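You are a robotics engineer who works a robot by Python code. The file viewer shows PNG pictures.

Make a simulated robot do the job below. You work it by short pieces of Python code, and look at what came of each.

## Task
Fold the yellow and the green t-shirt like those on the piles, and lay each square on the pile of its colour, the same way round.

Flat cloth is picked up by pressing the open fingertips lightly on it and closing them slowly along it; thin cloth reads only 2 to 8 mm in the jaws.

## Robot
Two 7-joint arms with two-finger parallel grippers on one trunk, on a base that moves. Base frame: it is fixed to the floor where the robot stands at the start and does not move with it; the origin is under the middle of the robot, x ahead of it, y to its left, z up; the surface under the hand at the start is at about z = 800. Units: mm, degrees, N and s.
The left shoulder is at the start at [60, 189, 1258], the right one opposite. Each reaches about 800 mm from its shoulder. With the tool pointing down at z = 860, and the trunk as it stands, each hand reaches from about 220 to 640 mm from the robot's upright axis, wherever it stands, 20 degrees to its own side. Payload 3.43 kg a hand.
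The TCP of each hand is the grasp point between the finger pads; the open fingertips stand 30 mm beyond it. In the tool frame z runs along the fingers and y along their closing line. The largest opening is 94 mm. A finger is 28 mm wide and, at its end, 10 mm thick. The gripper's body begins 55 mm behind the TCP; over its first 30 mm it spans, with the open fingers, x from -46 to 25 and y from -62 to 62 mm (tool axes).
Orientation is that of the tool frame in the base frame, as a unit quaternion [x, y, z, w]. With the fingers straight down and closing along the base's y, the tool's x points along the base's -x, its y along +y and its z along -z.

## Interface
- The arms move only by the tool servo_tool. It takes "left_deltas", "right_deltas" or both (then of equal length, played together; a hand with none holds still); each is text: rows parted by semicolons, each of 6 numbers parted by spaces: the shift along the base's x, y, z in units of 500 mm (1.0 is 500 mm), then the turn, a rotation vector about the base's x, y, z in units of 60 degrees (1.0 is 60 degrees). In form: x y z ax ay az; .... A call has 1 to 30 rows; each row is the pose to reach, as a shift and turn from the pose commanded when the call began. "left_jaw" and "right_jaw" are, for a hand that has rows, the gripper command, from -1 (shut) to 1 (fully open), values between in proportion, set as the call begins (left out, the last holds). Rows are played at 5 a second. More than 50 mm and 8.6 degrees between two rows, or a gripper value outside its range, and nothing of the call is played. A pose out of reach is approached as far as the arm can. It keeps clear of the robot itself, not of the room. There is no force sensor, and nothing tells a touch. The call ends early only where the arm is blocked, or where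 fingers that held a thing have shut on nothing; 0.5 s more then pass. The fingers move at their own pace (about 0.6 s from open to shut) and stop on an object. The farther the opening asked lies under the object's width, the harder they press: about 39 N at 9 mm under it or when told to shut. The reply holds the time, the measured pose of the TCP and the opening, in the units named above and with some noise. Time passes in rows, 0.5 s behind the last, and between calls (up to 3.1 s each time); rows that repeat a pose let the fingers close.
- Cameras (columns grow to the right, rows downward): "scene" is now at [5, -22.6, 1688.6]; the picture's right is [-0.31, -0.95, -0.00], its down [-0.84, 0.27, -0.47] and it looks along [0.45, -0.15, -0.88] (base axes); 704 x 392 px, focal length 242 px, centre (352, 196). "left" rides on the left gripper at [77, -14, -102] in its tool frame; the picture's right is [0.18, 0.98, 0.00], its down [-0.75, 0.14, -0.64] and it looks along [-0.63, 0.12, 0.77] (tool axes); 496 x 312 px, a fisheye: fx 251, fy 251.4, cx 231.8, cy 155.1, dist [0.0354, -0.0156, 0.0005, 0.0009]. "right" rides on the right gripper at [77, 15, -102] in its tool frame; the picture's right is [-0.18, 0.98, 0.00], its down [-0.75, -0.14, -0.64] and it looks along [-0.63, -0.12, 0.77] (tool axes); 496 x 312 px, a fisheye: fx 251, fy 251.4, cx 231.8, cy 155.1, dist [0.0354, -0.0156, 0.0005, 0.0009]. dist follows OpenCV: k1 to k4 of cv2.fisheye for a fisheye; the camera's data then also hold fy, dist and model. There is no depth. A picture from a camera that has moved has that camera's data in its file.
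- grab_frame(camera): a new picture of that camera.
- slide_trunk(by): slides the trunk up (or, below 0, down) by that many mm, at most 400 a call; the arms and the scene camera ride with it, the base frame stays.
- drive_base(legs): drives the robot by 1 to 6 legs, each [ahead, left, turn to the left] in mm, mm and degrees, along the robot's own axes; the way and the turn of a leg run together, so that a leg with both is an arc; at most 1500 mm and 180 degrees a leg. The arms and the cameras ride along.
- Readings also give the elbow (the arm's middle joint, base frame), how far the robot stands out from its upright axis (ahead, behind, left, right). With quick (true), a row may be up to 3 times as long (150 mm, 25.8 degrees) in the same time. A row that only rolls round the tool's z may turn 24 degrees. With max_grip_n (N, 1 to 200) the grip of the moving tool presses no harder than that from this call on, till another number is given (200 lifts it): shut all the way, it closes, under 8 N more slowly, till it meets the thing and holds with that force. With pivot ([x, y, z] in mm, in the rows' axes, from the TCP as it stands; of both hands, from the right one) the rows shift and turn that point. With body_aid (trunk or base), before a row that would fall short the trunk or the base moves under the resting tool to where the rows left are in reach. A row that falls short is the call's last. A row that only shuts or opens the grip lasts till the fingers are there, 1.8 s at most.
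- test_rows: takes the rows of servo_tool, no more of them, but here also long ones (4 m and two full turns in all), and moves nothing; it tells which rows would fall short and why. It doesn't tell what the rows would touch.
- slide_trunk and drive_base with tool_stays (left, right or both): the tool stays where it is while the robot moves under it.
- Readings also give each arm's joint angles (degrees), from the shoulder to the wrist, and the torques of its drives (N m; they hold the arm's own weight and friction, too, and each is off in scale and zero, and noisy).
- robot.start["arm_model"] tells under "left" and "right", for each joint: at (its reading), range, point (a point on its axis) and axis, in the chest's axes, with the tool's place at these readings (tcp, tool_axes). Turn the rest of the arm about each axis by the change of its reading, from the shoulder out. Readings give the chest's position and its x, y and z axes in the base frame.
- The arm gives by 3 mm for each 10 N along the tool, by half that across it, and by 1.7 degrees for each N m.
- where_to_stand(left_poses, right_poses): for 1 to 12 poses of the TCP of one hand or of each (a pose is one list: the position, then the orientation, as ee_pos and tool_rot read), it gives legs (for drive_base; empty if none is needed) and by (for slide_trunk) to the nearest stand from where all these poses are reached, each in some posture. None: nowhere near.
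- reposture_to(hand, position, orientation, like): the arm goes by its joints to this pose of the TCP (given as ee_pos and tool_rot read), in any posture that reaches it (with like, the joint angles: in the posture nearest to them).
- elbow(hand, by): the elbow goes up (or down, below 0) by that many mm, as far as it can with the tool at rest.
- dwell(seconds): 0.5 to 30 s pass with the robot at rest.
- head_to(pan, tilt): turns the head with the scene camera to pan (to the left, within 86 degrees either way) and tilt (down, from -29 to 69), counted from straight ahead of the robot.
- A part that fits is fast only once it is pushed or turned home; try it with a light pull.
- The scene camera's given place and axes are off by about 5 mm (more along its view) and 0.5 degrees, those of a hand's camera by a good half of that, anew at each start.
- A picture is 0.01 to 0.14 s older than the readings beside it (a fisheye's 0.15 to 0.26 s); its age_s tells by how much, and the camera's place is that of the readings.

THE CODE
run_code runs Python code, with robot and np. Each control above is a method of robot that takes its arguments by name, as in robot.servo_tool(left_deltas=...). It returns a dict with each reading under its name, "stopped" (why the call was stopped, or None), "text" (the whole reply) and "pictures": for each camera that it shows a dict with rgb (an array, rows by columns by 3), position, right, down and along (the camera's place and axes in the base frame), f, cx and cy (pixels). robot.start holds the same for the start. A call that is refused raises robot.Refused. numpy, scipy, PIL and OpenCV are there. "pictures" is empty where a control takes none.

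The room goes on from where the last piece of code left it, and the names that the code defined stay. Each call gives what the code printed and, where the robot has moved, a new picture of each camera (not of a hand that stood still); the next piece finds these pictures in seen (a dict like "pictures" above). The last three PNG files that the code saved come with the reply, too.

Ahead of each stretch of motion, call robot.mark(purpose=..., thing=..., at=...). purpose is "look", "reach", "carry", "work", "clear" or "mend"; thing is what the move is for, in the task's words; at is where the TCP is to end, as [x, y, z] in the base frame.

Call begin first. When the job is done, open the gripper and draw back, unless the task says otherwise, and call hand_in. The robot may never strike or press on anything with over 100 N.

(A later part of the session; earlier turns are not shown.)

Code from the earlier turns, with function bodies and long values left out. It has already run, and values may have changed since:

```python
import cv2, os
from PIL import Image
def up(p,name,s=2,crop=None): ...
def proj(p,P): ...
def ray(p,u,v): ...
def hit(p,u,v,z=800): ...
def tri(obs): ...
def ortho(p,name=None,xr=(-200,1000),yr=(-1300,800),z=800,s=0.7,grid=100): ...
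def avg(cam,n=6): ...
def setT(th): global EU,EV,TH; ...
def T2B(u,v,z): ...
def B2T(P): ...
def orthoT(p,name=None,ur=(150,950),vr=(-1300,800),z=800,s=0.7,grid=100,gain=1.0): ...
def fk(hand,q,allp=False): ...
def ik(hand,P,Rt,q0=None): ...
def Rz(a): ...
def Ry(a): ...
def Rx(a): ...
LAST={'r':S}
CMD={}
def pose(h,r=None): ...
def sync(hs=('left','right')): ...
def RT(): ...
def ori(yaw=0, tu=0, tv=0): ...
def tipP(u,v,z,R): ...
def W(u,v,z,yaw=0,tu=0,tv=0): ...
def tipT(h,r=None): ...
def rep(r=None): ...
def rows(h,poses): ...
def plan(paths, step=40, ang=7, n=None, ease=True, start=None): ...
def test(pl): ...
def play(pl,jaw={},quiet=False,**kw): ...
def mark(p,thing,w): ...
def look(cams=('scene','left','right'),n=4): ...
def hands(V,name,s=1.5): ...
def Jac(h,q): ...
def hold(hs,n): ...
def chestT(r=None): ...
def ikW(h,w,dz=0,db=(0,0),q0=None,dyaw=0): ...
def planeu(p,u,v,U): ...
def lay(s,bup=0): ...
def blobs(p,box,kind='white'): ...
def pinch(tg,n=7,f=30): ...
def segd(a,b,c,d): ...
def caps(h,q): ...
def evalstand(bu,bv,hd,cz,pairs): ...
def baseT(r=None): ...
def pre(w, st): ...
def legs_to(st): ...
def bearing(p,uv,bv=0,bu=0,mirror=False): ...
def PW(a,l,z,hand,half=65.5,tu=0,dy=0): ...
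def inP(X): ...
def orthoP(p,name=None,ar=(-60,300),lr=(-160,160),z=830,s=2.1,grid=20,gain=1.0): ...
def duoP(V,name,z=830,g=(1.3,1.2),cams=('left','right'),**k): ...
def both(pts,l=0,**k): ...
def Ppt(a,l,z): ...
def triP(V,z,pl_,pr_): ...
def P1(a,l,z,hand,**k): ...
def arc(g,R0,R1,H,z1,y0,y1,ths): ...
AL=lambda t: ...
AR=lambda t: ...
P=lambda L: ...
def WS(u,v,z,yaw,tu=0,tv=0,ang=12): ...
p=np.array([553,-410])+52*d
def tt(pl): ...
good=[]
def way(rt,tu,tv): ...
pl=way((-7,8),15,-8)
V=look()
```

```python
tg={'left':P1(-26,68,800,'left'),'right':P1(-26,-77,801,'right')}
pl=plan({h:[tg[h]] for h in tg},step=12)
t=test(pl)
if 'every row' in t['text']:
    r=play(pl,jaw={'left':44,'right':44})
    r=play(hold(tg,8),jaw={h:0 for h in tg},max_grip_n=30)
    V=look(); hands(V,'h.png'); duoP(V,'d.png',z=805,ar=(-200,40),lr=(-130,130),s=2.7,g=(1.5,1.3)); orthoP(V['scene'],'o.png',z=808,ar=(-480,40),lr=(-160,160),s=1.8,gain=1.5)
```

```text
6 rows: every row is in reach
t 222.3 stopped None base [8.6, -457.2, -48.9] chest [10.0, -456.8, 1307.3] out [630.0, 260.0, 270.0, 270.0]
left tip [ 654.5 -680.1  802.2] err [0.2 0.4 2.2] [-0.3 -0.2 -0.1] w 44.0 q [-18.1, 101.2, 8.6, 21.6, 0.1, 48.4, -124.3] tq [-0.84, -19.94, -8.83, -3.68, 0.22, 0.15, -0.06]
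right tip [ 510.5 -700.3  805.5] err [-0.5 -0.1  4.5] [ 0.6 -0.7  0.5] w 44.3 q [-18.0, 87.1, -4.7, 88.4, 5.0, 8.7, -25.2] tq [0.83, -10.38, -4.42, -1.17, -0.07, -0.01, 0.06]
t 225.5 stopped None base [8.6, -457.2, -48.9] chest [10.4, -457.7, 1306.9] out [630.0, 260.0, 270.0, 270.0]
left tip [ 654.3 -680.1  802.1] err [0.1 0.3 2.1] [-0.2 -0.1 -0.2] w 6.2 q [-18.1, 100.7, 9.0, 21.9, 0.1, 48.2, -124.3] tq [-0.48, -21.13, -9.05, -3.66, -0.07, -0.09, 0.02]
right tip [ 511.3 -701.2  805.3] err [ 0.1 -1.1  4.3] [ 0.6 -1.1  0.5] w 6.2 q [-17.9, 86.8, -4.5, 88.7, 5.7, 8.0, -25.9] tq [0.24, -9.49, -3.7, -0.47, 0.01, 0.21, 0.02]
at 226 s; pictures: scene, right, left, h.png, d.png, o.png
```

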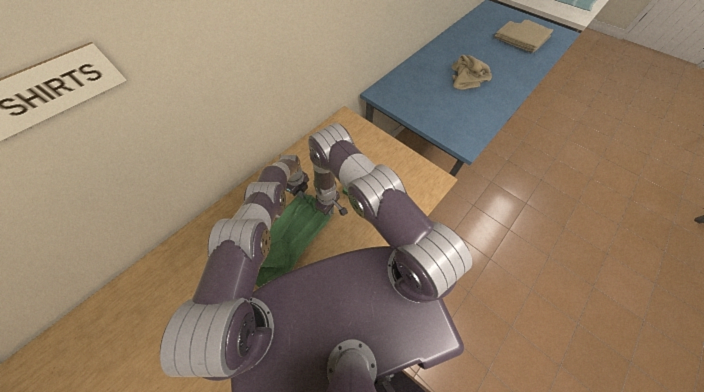

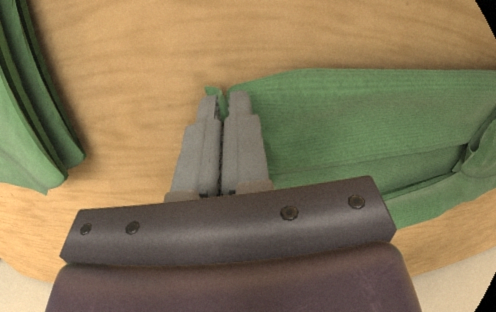

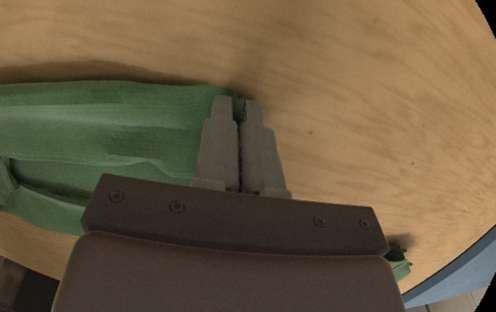

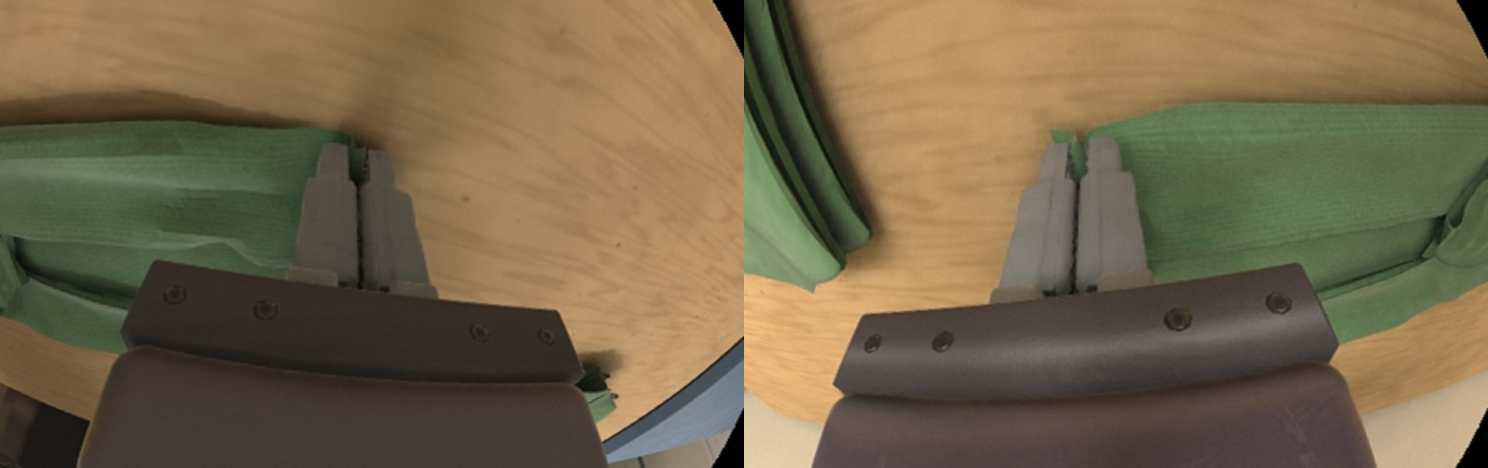

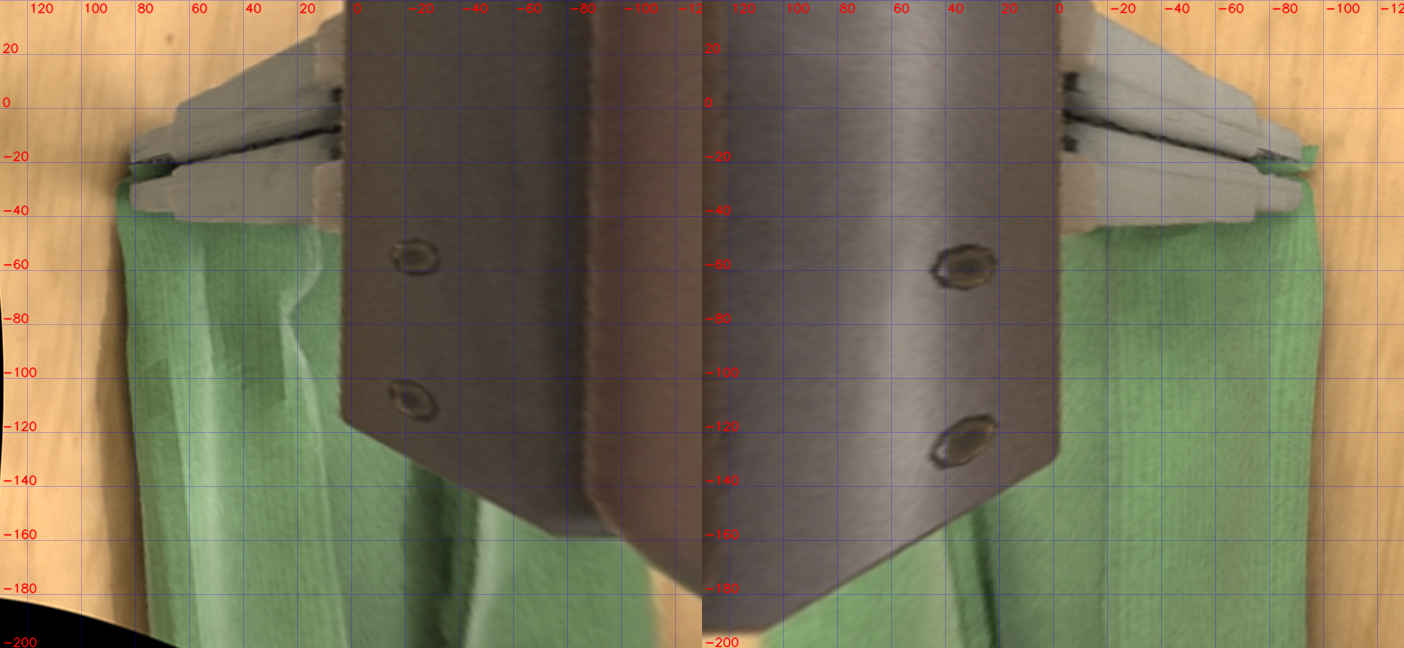

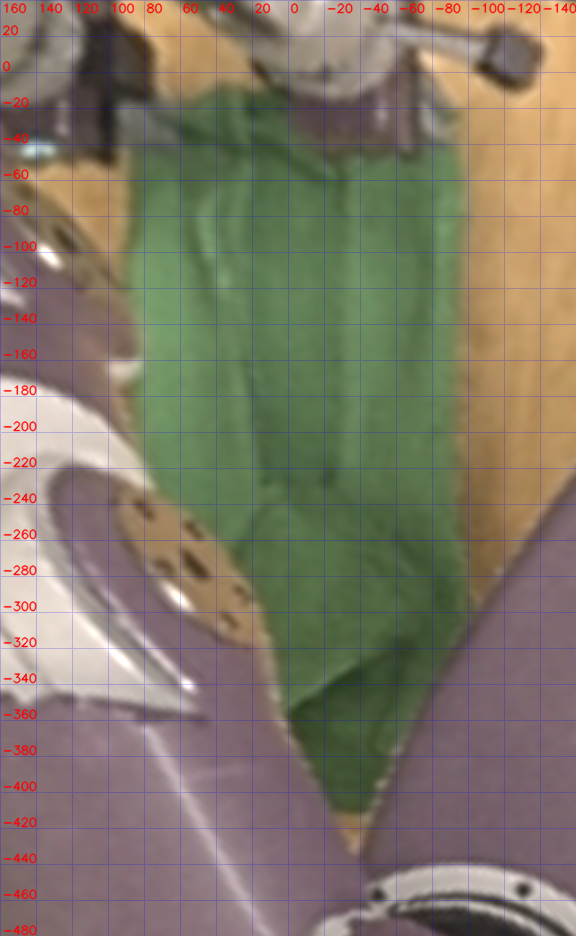

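```python
def harc(ths,a0=-26,a1=-358,H=146,z1=828,l0=-4.5,l1=-17,half=72.5):
    c=(a0+a1)/2; R=(a0-a1)/2; out={'left':[],'right':[]}
    for th in ths:
        f=(1-np.cos(np.radians(th)))/2; a=c+R*np.cos(np.radians(th)); z=803+H*np.sin(np.radians(th))+(z1-803)*(th/180)**2
        for h in out: out[h].append(PW(a,l0+(l1-l0)*f,z,h,half=half))
    return out
for end in (120,140,155):
    pl=plan(harc([15,35,60,90,105,end]),step=30); print(end,tt(pl)[:250])
B_=[(PW(a,-17,z,'left',half=h),PW(a,-17,z,'right',half=h)) for a,z,h in ((-300,930,72),(-358,828,72),(-425,825,72),(-385,803,62),(-385,1030,62))]
for st in ((100,-280,-26),(110,-260,-30),(120,-290,-28),(90,-250,-25),(130,-260,-30)): print(st,evalstand(*st,1307,B_))
```

```text
120 every row is in reach
140 every row is in reach
155 every row is in reach
(100, -280, -26) (np.float64(0.0), 27, [(32, -134, 27, 15), (27, -140, 16, 11), (34, -148, 8, 14), (28, -142, 11, 14), (32, -142, 25, 27)])
(110, -260, -30) (np.float64(0.0), 32, [(38, -132, 26, 15), (33, -137, 14, 11), (36, -145, 6, 13), (32, -139, 9, 13), (32, -139, 23, 26)])
(120, -290, -28) (np.float64(0.0), 29, [(33, -134, 22, 13), (29, -140, 10, 9), (31, -147, 3, 12), (29, -142, 5, 12), (32, -142, 20, 25)])
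(90, -250, -25) (np.float64(0.0), 20, [(35, -132, 34, 16), (22, -137, 22, 11), (29, -144, 13, 13), (20, -139, 17, 13), (31, -139, 29, 27)])
(130, -260, -30) (np.float64(0.0), 26, [(35, -130, 23, 12), (29, -136, 11, 7), (29, -142, 2, 9), (26, -137, 5, 9), (32, -138, 21, 23)])
at 226 s; pictures: scene
```

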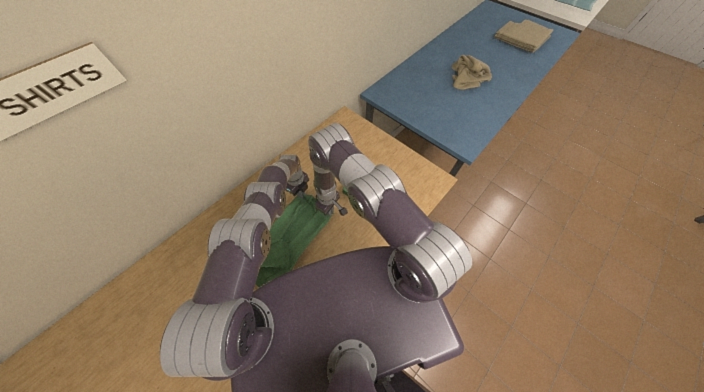

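```python
mark('work','green t-shirt',PW(-358,-17,828,'right',half=72.5))
pl=plan(harc([15,35,60,90,108,125]),step=30)
r=play(pl)
keep=dict(CMD)
r=robot.drive_base(legs=legs_to((105,-272,-29.7)),tool_stays='both'); LAST['r']=r; rep(); print(r['stopped'],baseT())
V=look(); hands(V,'h.png'); duoP(V,'d.png',z=808,ar=(-460,-160),lr=(-160,140),s=2.3,g=(1.5,1.3)); orthoP(V['scene'],'o.png',z=808,ar=(-480,-100),lr=(-180,160),s=2.2,gain=1.5)
```

```text
t 229.4 stopped None base [8.6, -457.2, -48.9] chest [11.7, -456.8, 1307.1] out [460.0, 260.0, 320.0, 280.0]
left tip [ 608.2 -421.1  934.7] err [-0.   1.9  0. ] [-0.1 -0.1 -0.2] w 6.2 q [6.8, 31.3, 50.7, 87.7, -0.3, 10.1, -148.7] tq [-0.5, -16.78, -8.86, -2.11, -0.1, 0.02, 0.06]
right tip [ 464.  -443.6  935.5] err [-0.9 -0.9  0.8] [ 0.8 -0.8  0.5] w 6.2 q [-56.8, 61.3, 0.1, 107.0, 2.0, 10.4, 16.6] tq [0.57, -13.12, -6.35, -1.65, 0.06, 0.03, 0.01]
t 233.6 stopped None base [11.9, -291.2, -49.1] chest [13.5, -291.8, 1307.2] out [590.0, 260.0, 270.0, 280.0]
left tip [ 608.5 -420.4  934.6] err [ 0.4  2.6 -0.1] [-0.1 -0.  -0.1] w 6.2 q [-9.0, 51.0, 34.7, 63.2, 0.0, 30.9, -133.3] tq [-0.38, -22.52, -10.52, -3.32, -0.11, -0.09, 0.02]
right tip [ 464.2 -442.6  934.6] err [-0.7  0.1 -0.1] [ 0.8 -0.8  0.6] w 6.2 q [-32.5, 61.6, 1.0, 103.7, 3.0, 12.7, -8.7] tq [0.17, -13.32, -6.61, -1.81, -0.02, 0.04, 0.03]
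None (np.float64(107.00404633610147), np.float64(-271.08888591696535), np.float64(-29.900000000000002))
at 234 s; pictures: scene, right, left, h.png, d.png, o.png
```

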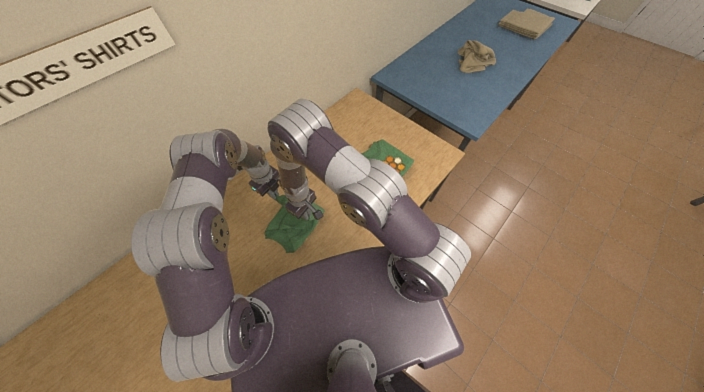

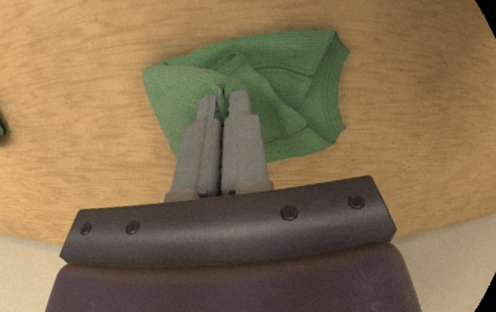

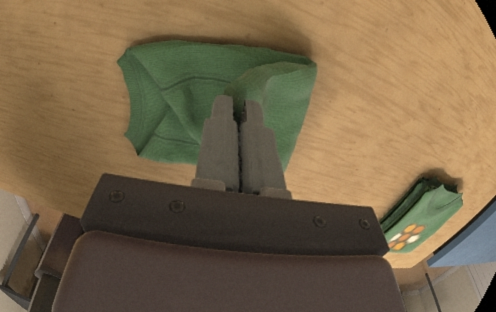

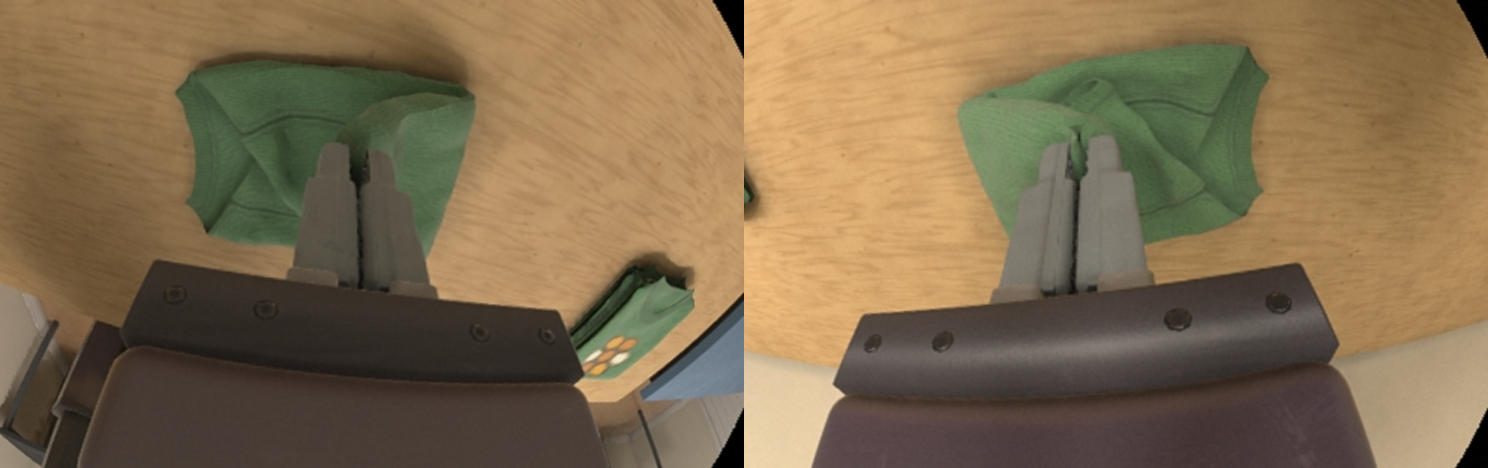

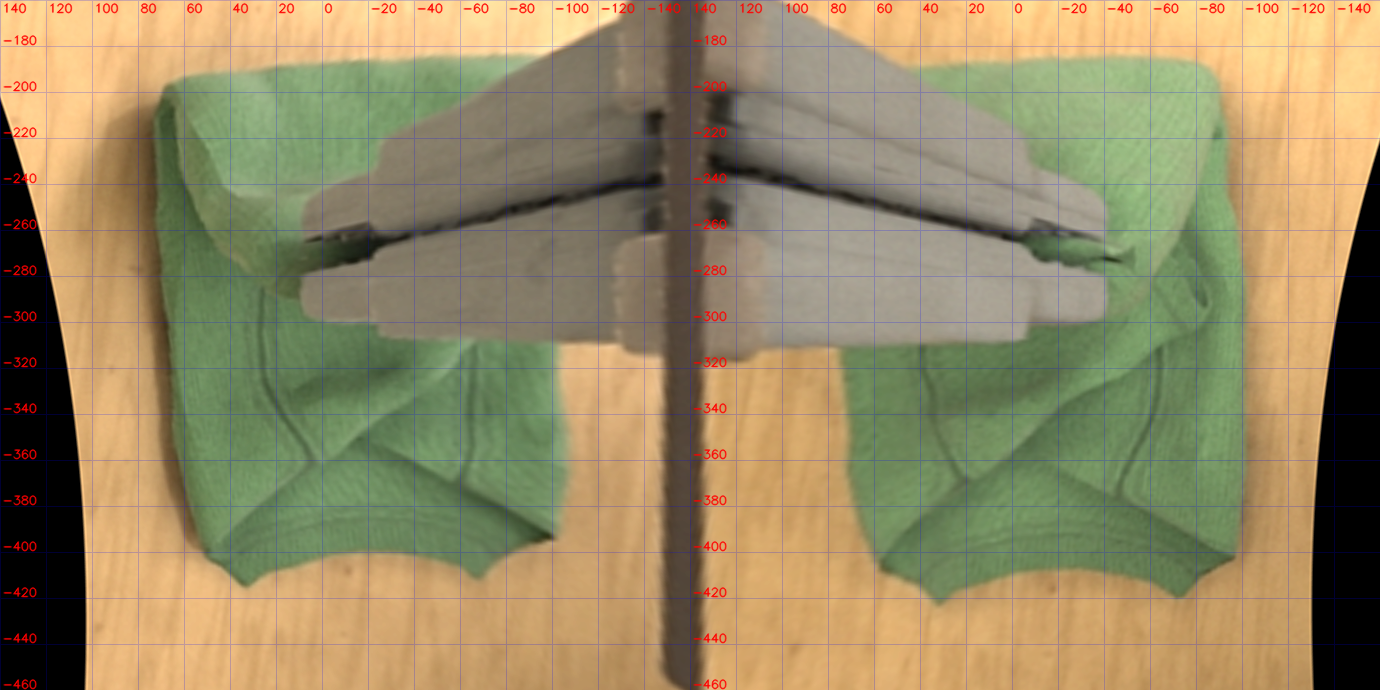

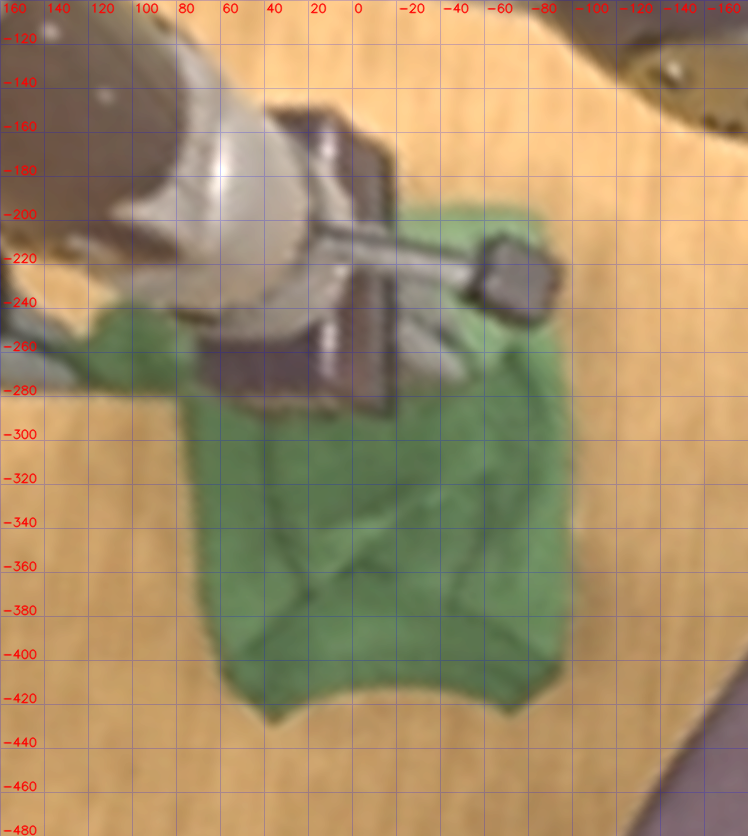

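```python
sync()
pl=plan(harc([140,155,168,180],a1=-359,l1=-15,z1=829),step=24)
t=test(pl)
if 'every row' in t['text']:
    r=play(pl)
    V=look(); hands(V,'h.png'); duoP(V,'d.png',z=812,ar=(-460,-160),lr=(-160,140),s=2.3,g=(1.5,1.3)); orthoP(V['scene'],'o.png',z=812,ar=(-480,-100),lr=(-180,160),s=2.2,gain=1.5)
```

```text
8 rows: every row is in reach
t 235.7 stopped None base [11.9, -291.3, -49.1] chest [14.0, -291.2, 1307.3] out [540.0, 260.0, 270.0, 280.0]
left tip [ 597.9 -351.7  828.8] err [ 0.3  0.3 -0.2] [-0.1 -0.1 -0.1] w 6.2 q [-2.4, 62.8, 39.6, 59.6, -0.1, 17.8, -139.8] tq [-0.14, -21.37, -8.7, -2.32, -0.09, -0.11, -0.01]
right tip [ 453.4 -371.6  829.3] err [-0.4  0.5  0.3] [0.1 0.1 0.1] w 6.2 q [-43.1, 79.0, 2.9, 88.4, 0.3, 9.8, 5.0] tq [0.7, -13.77, -6.27, -1.34, 0.09, 0.02, 0.01]
at 236 s; pictures: scene, right, left, h.png, d.png, o.png
```

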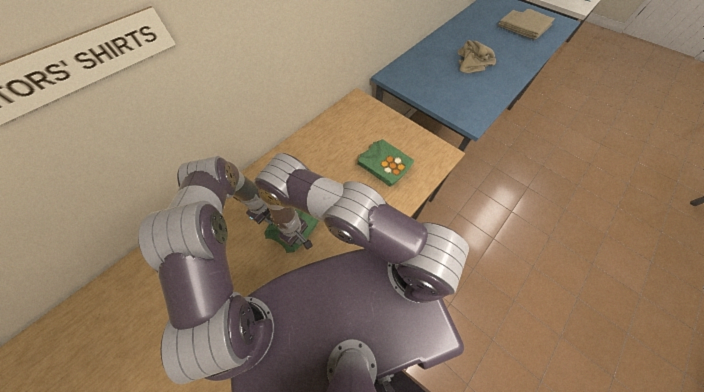

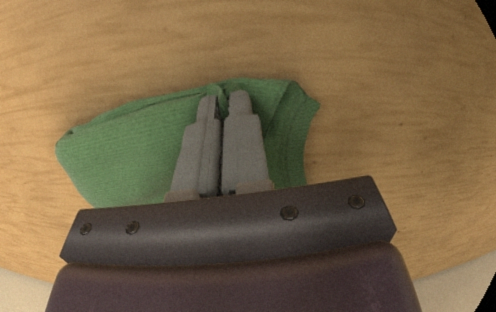

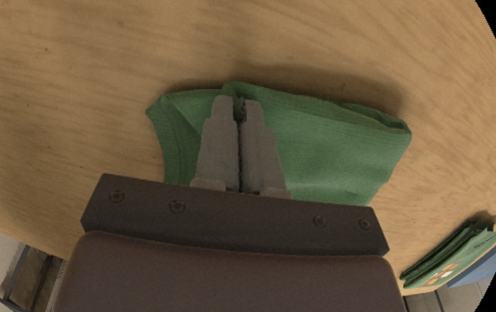

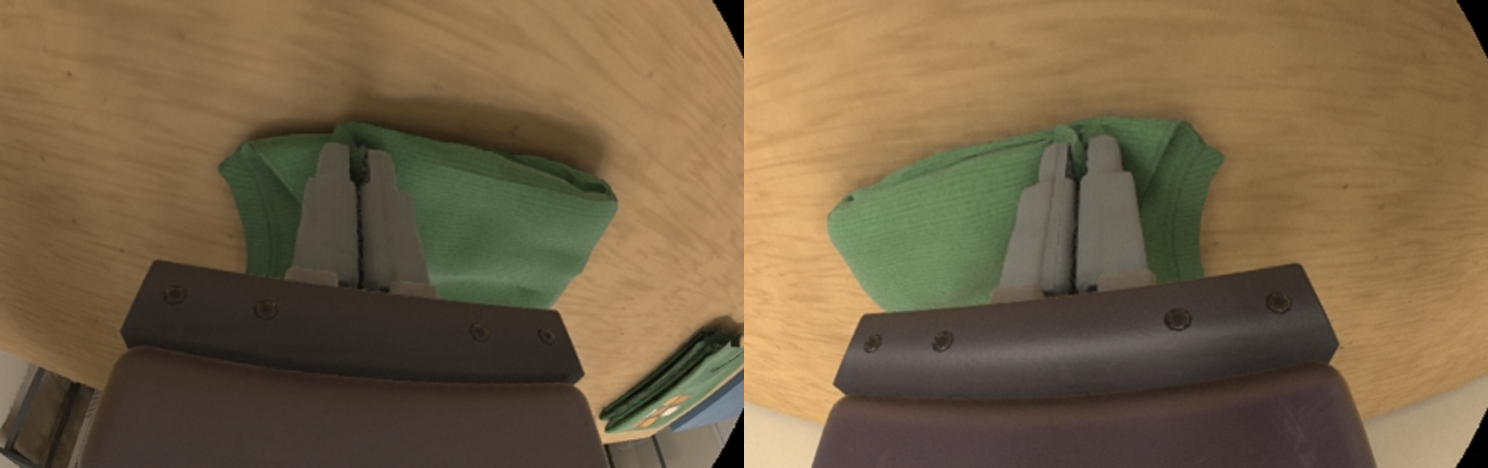

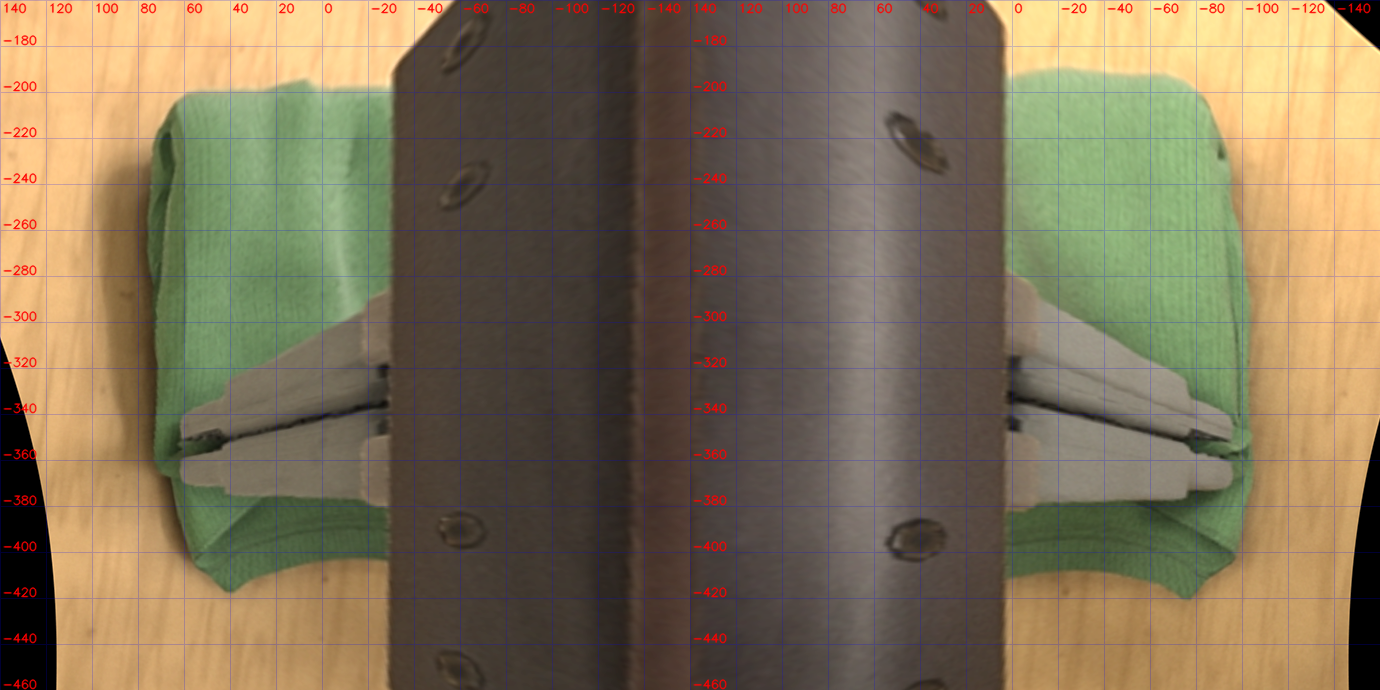

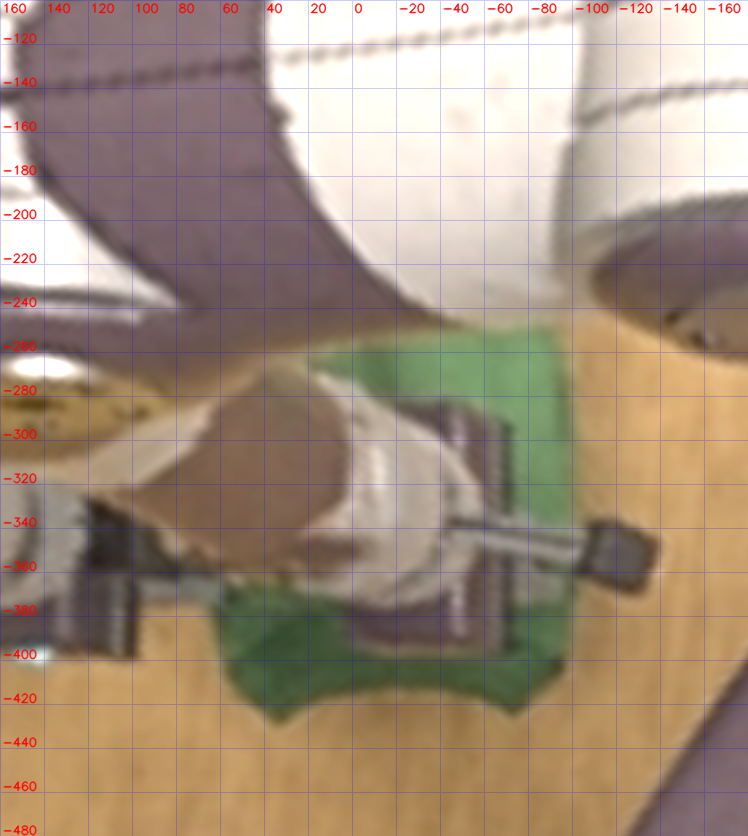

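```python
mark('clear','green t-shirt',PW(-420,-15,870,'right',half=70))
pl=plan(both([(-376,826),(-398,822),(-420,821),(-428,835),(-415,872)],l=-15,half=71),step=11)
t=test(pl)
if 'every row' in t['text']:
    r=play(pl,jaw={'left':38,'right':38},max_grip_n=200)
    V=look(); hands(V,'h.png'); duoP(V,'d.png',z=815,ar=(-460,-160),lr=(-160,140),s=2.3,g=(1.5,1.3)); orthoP(V['scene'],'o.png',z=815,ar=(-480,-100),lr=(-180,160),s=2.2,gain=1.5)
```

```text
13 rows: every row is in reach
t 238.8 stopped None base [11.9, -291.3, -49.1] chest [14.0, -290.7, 1307.3] out [510.0, 260.0, 300.0, 280.0]
left tip [ 588.5 -295.8  871.7] err [ 0.3  1.  -0.3] [-0.1 -0.  -0.1] w 38.1 q [4.1, 49.2, 45.5, 72.3, -0.1, 13.0, -146.4] tq [-0.07, -19.81, -8.88, -1.93, -0.02, 0.12, -0.06]
right tip [ 447.4 -315.3  872.2] err [-0.3  1.4  0.2] [-0.3 -0.2  0.1] w 38.1 q [-51.2, 72.0, 3.0, 91.8, -1.5, 13.0, 14.8] tq [0.9, -13.52, -7.07, -2.16, -0.07, 0.15, 0.01]
at 239 s; pictures: scene, right, left, h.png, d.png, o.png
```

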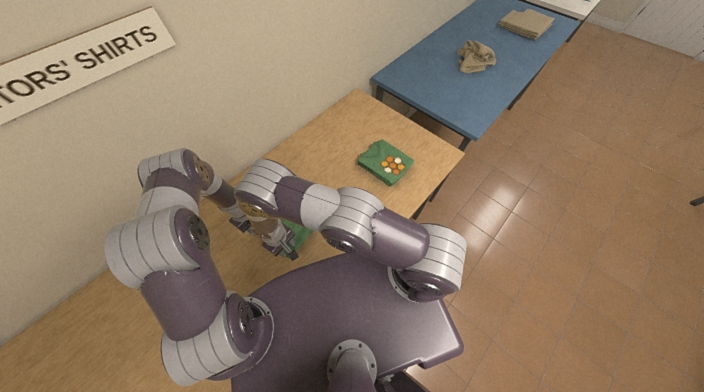

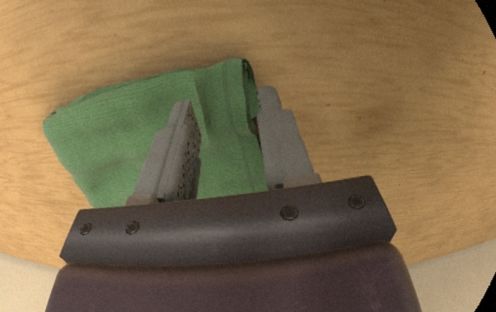

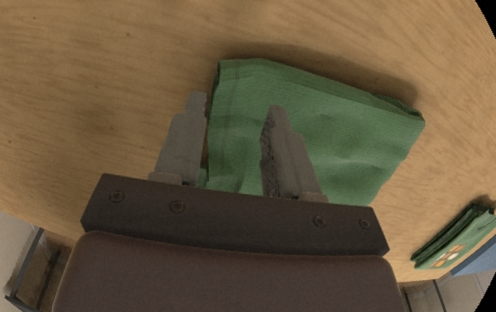

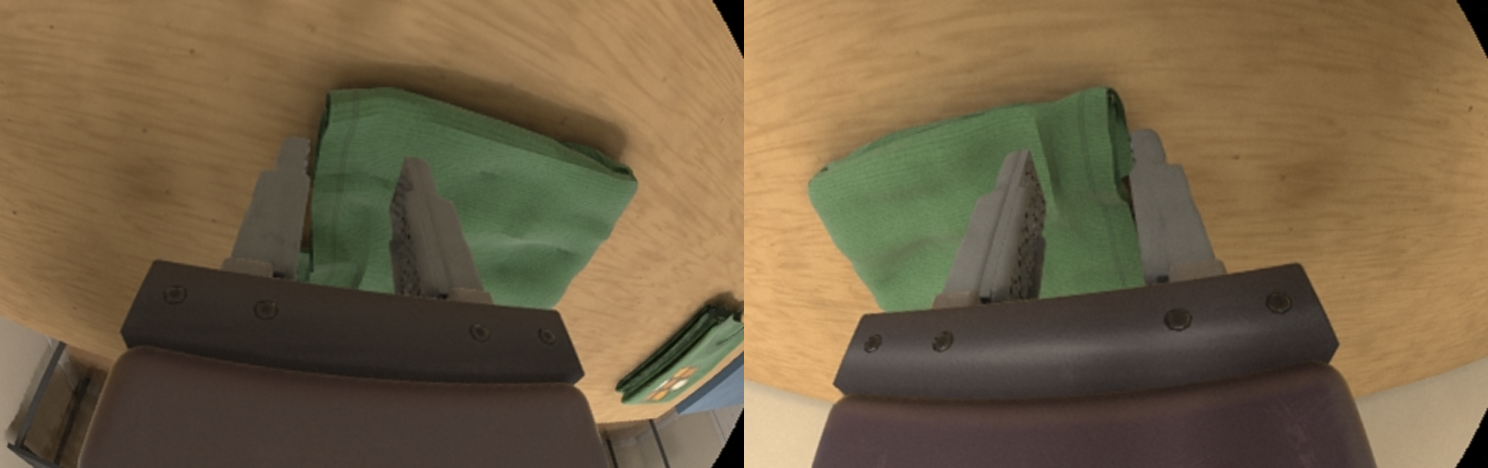

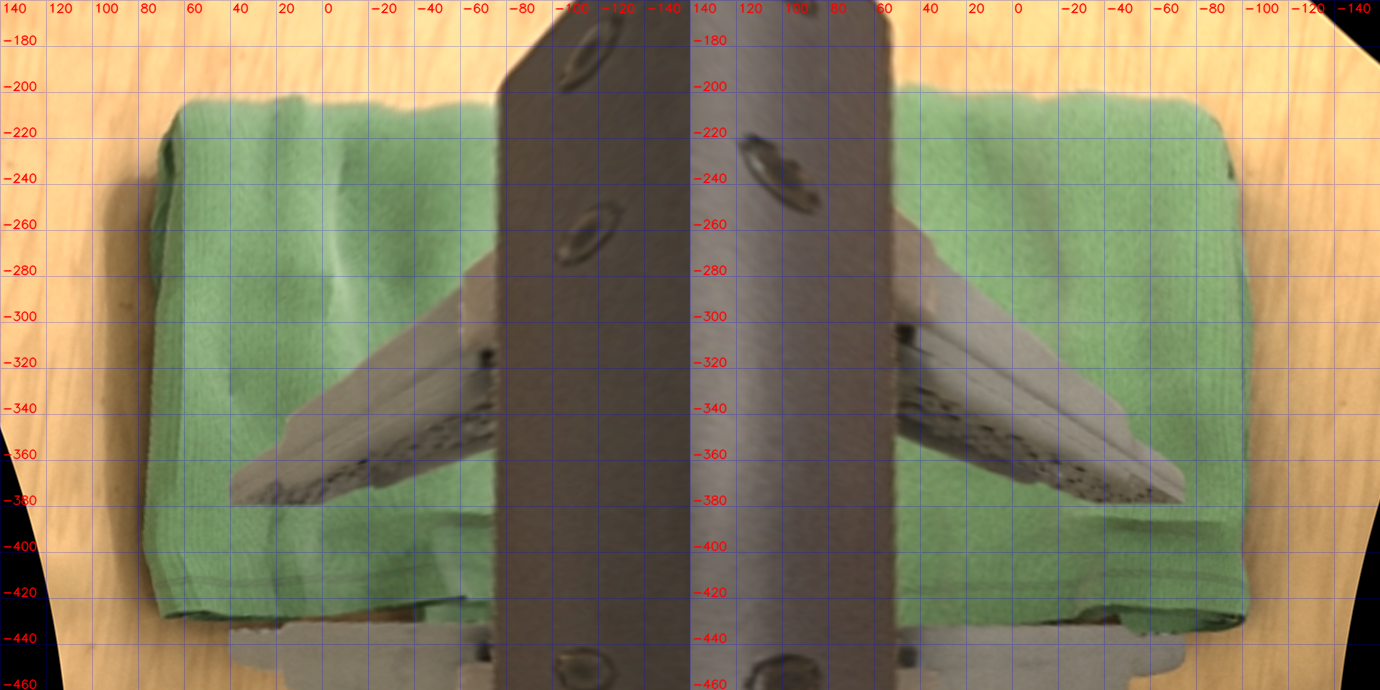

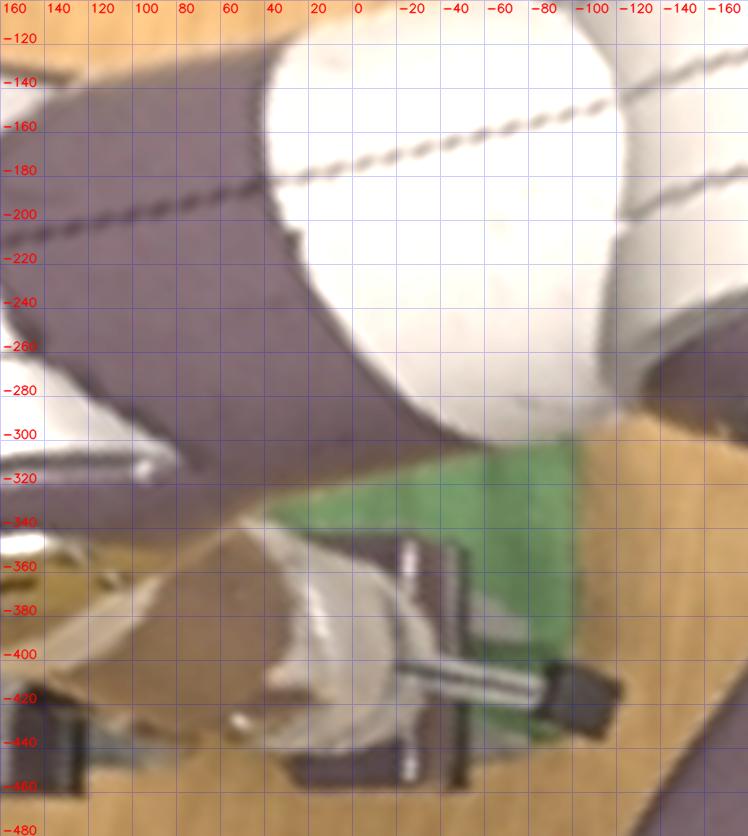

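```python
mark('reach','green t-shirt',PW(-381,-13,804,'right',half=64))
def PWl(a,l,z,h,half,lean=0):
    w=PW(a,l,z,h,half=half); R=RT()@Rz(8)@Rx(lean)@Rz(-8)@RT().T@w[1]; t=w[0]+30*w[1][:,2]; return (t-30*R[:,2],R)
pl=plan({'left':[PWl(-388,-13,850,'left',65,-1),PWl(-381,-13,825,'left',64,-2),PWl(-381,-13,802.5,'left',64,-2)],
         'right':[PWl(-388,-13,850,'right',65,-1),PWl(-381,-13,825,'right',64,-2),PWl(-381,-13,805,'right',64,-2)]},step=14)
t=test(pl)
if 'every row' in t['text']:
    r=play(pl,jaw={'left':60,'right':60})
    V=look(['left','right']); hands(V,'h.png'); duoP(V,'d.png',z=810,ar=(-460,-160),lr=(-160,140),s=2.3,g=(1.5,1.3))
```

```text
8 rows: every row is in reach
t 240.7 stopped None base [11.9, -291.3, -49.1] chest [12.6, -290.5, 1307.6] out [520.0, 260.0, 280.0, 280.0]
left tip [ 587.9 -331.3  805. ] err [ 0.1 -0.2  2.5] [-0.1  0.2  0.1] w 60.2 q [0.5, 65.0, 42.2, 59.1, 8.0, 12.7, -150.6] tq [-0.19, -16.51, -6.71, -1.71, 0.03, 0.18, -0.05]
right tip [ 461.4 -348.4  808.2] err [0.1 0.5 3.2] [ 0.1 -0.1 -0. ] w 60.2 q [-47.1, 83.6, 3.2, 80.1, -8.6, 13.3, 17.8] tq [-0.39, -10.53, -5.24, -1.57, 0.01, -0.05, 0.03]
at 241 s; pictures: scene, right, left, h.png, d.png
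```

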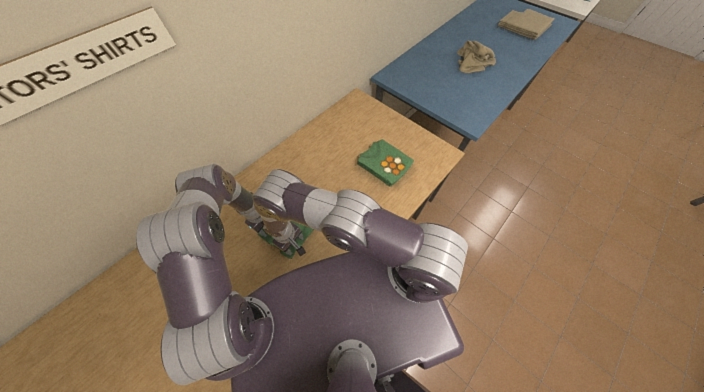

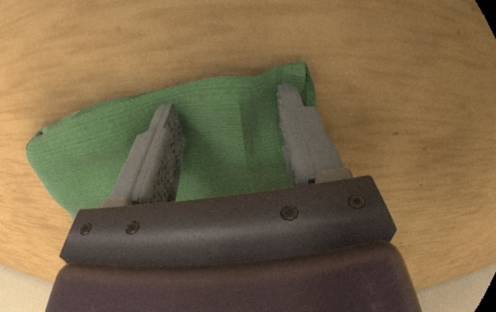

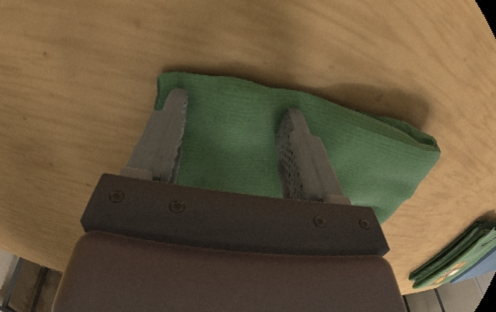

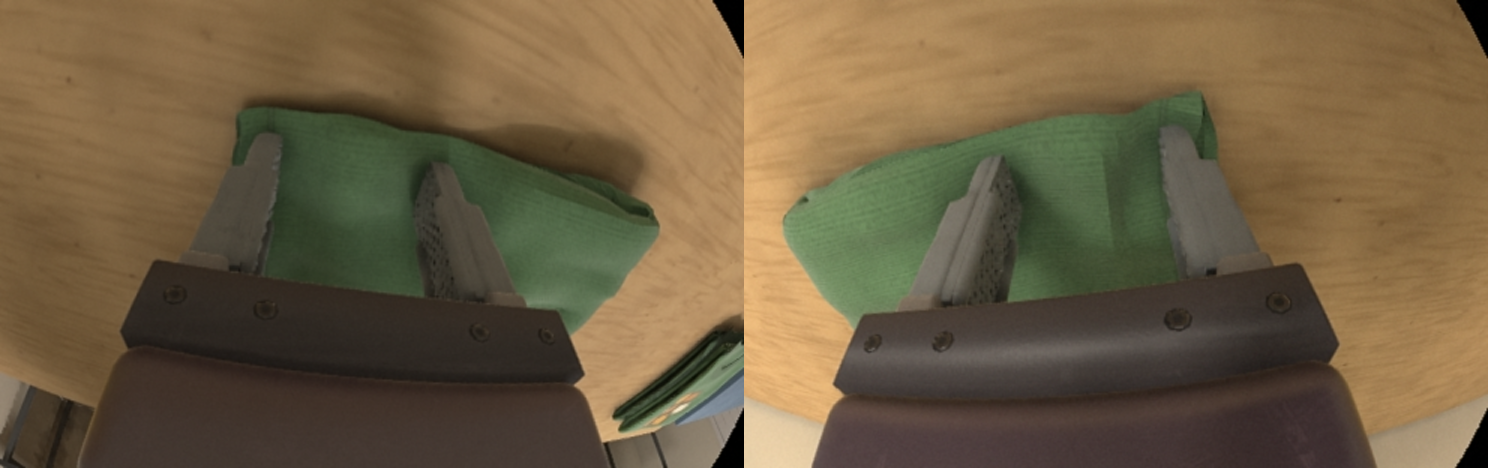

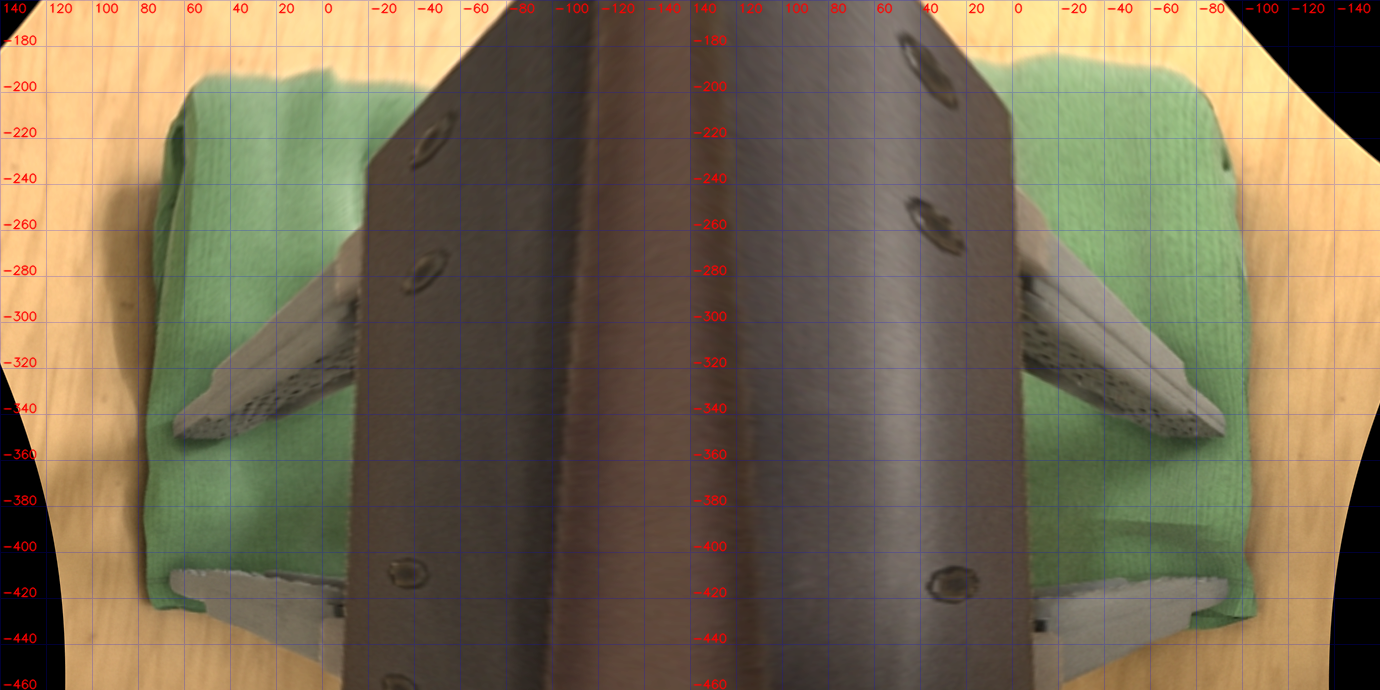

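```python
r=play(hold(['left','right'],9),jaw={'left':0,'right':0},max_grip_n=35)
V=look(['left','right']); hands(V,'h0.png')
wl,wr=r['left']['gripper_width'] if isinstance(r.get('left'),dict) and 'gripper_width' in r['left'] else None, None
print([k for k in r.keys()])
```

```text
t 244.2 stopped None base [11.9, -291.3, -49.1] chest [12.5, -290.4, 1307.3] out [520.0, 260.0, 280.0, 280.0]
left tip [ 588.4 -331.4  805.5] err [ 0.4 -0.1  3. ] [-0.2 -0.  -0.1] w 10.8 q [0.5, 64.8, 42.1, 59.4, 8.1, 12.5, -150.8] tq [-0.42, -15.89, -5.74, -1.35, -0.11, 0.01, -0.01]
right tip [ 462.3 -348.2  809.5] err [0.9 0.8 4.5] [-0.2 -0.4 -0. ] w 9.5 q [-47.3, 83.3, 3.4, 80.2, -10.5, 13.2, 19.8] tq [-0.31, -9.6, -3.9, -0.72, 0.12, 0.02, 0.03]
['stopped', 'text', 'clock', 'left_ee_pos', 'left_tool_rot', 'left_width', 'left_joint angles', 'left_joint torques', 'left_elbow', 'right_ee_pos', 'right_tool_rot', 'right_width', 'right_joint angles', 'right_joint torques', 'right_elbow', "left joints allow a turn about the tool's z of", "right joints allow a turn about the tool's z of", 'trunk travel left (down, up)', 'robot x, y, heading', 'stands out', 'chest position', 'chest axes', 'head pan, tilt', 'pictures']
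at 244 s; pictures: scene, right, left, h0.png
```

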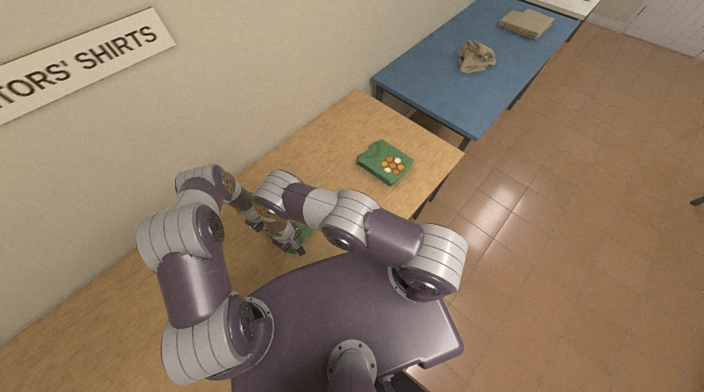

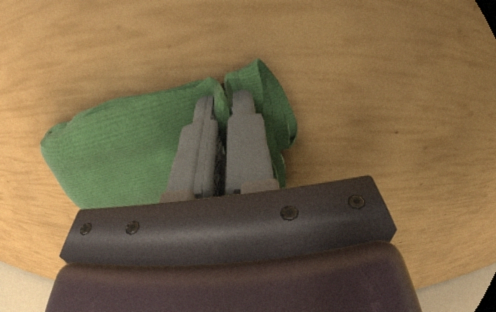

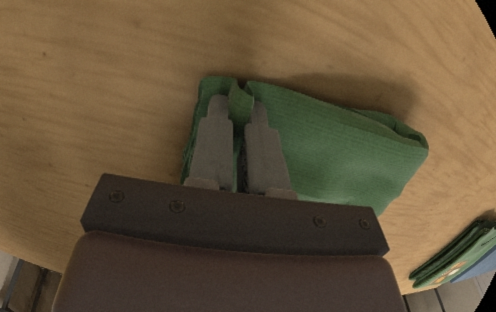

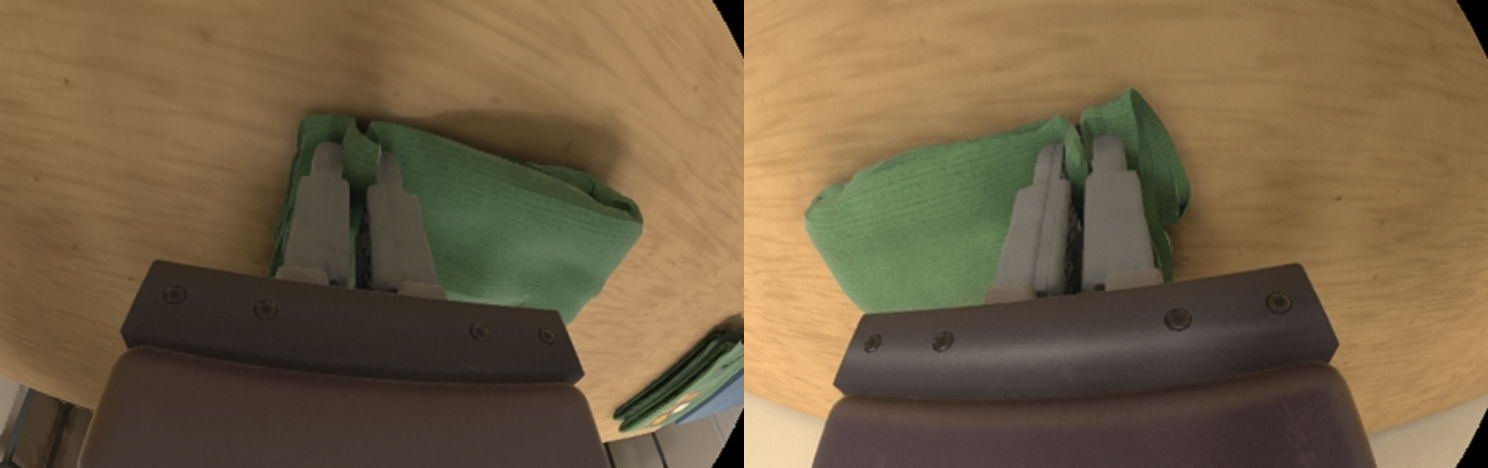

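```python
mark('carry','green t-shirt',W(500,-897,860))
pl=plan(both([(-379,835),(-362,885),(-335,925)],l=-13,half=64),step=18)
t=test(pl)
if 'every row' in t['text']:
    r=play(pl)
    V=look(); hands(V,'h.png'); Image.fromarray(cv2.resize(V['scene']['rgb'][140:300,200:380],None,fx=5,fy=5,interpolation=cv2.INTER_CUBIC)).save('s.png')
```

```text
9 rows: every row is in reach
t 246.6 stopped None base [11.9, -291.3, -49.1] chest [13.9, -291.3, 1307.2] out [550.0, 260.0, 270.0, 280.0]
left tip [ 594.5 -376.4  925.7] err [0.1 0.2 0.7] [ 0.  -0.1 -0.1] w 10.8 q [-5.6, 46.3, 39.0, 71.0, -0.2, 23.6, -136.5] tq [-0.47, -21.6, -10.22, -3.05, -0.21, -0.26, -0.02]
right tip [ 467.8 -393.7  925.5] err [0.1 1.  0.5] [-0.5 -0.2  0.1] w 9.2 q [-39.9, 62.3, 4.4, 97.7, -1.8, 15.6, 3.9] tq [0.71, -12.66, -6.77, -2.18, 0.02, 0.28, 0.01]
at 247 s; pictures: scene, right, left, h.png, s.png
```

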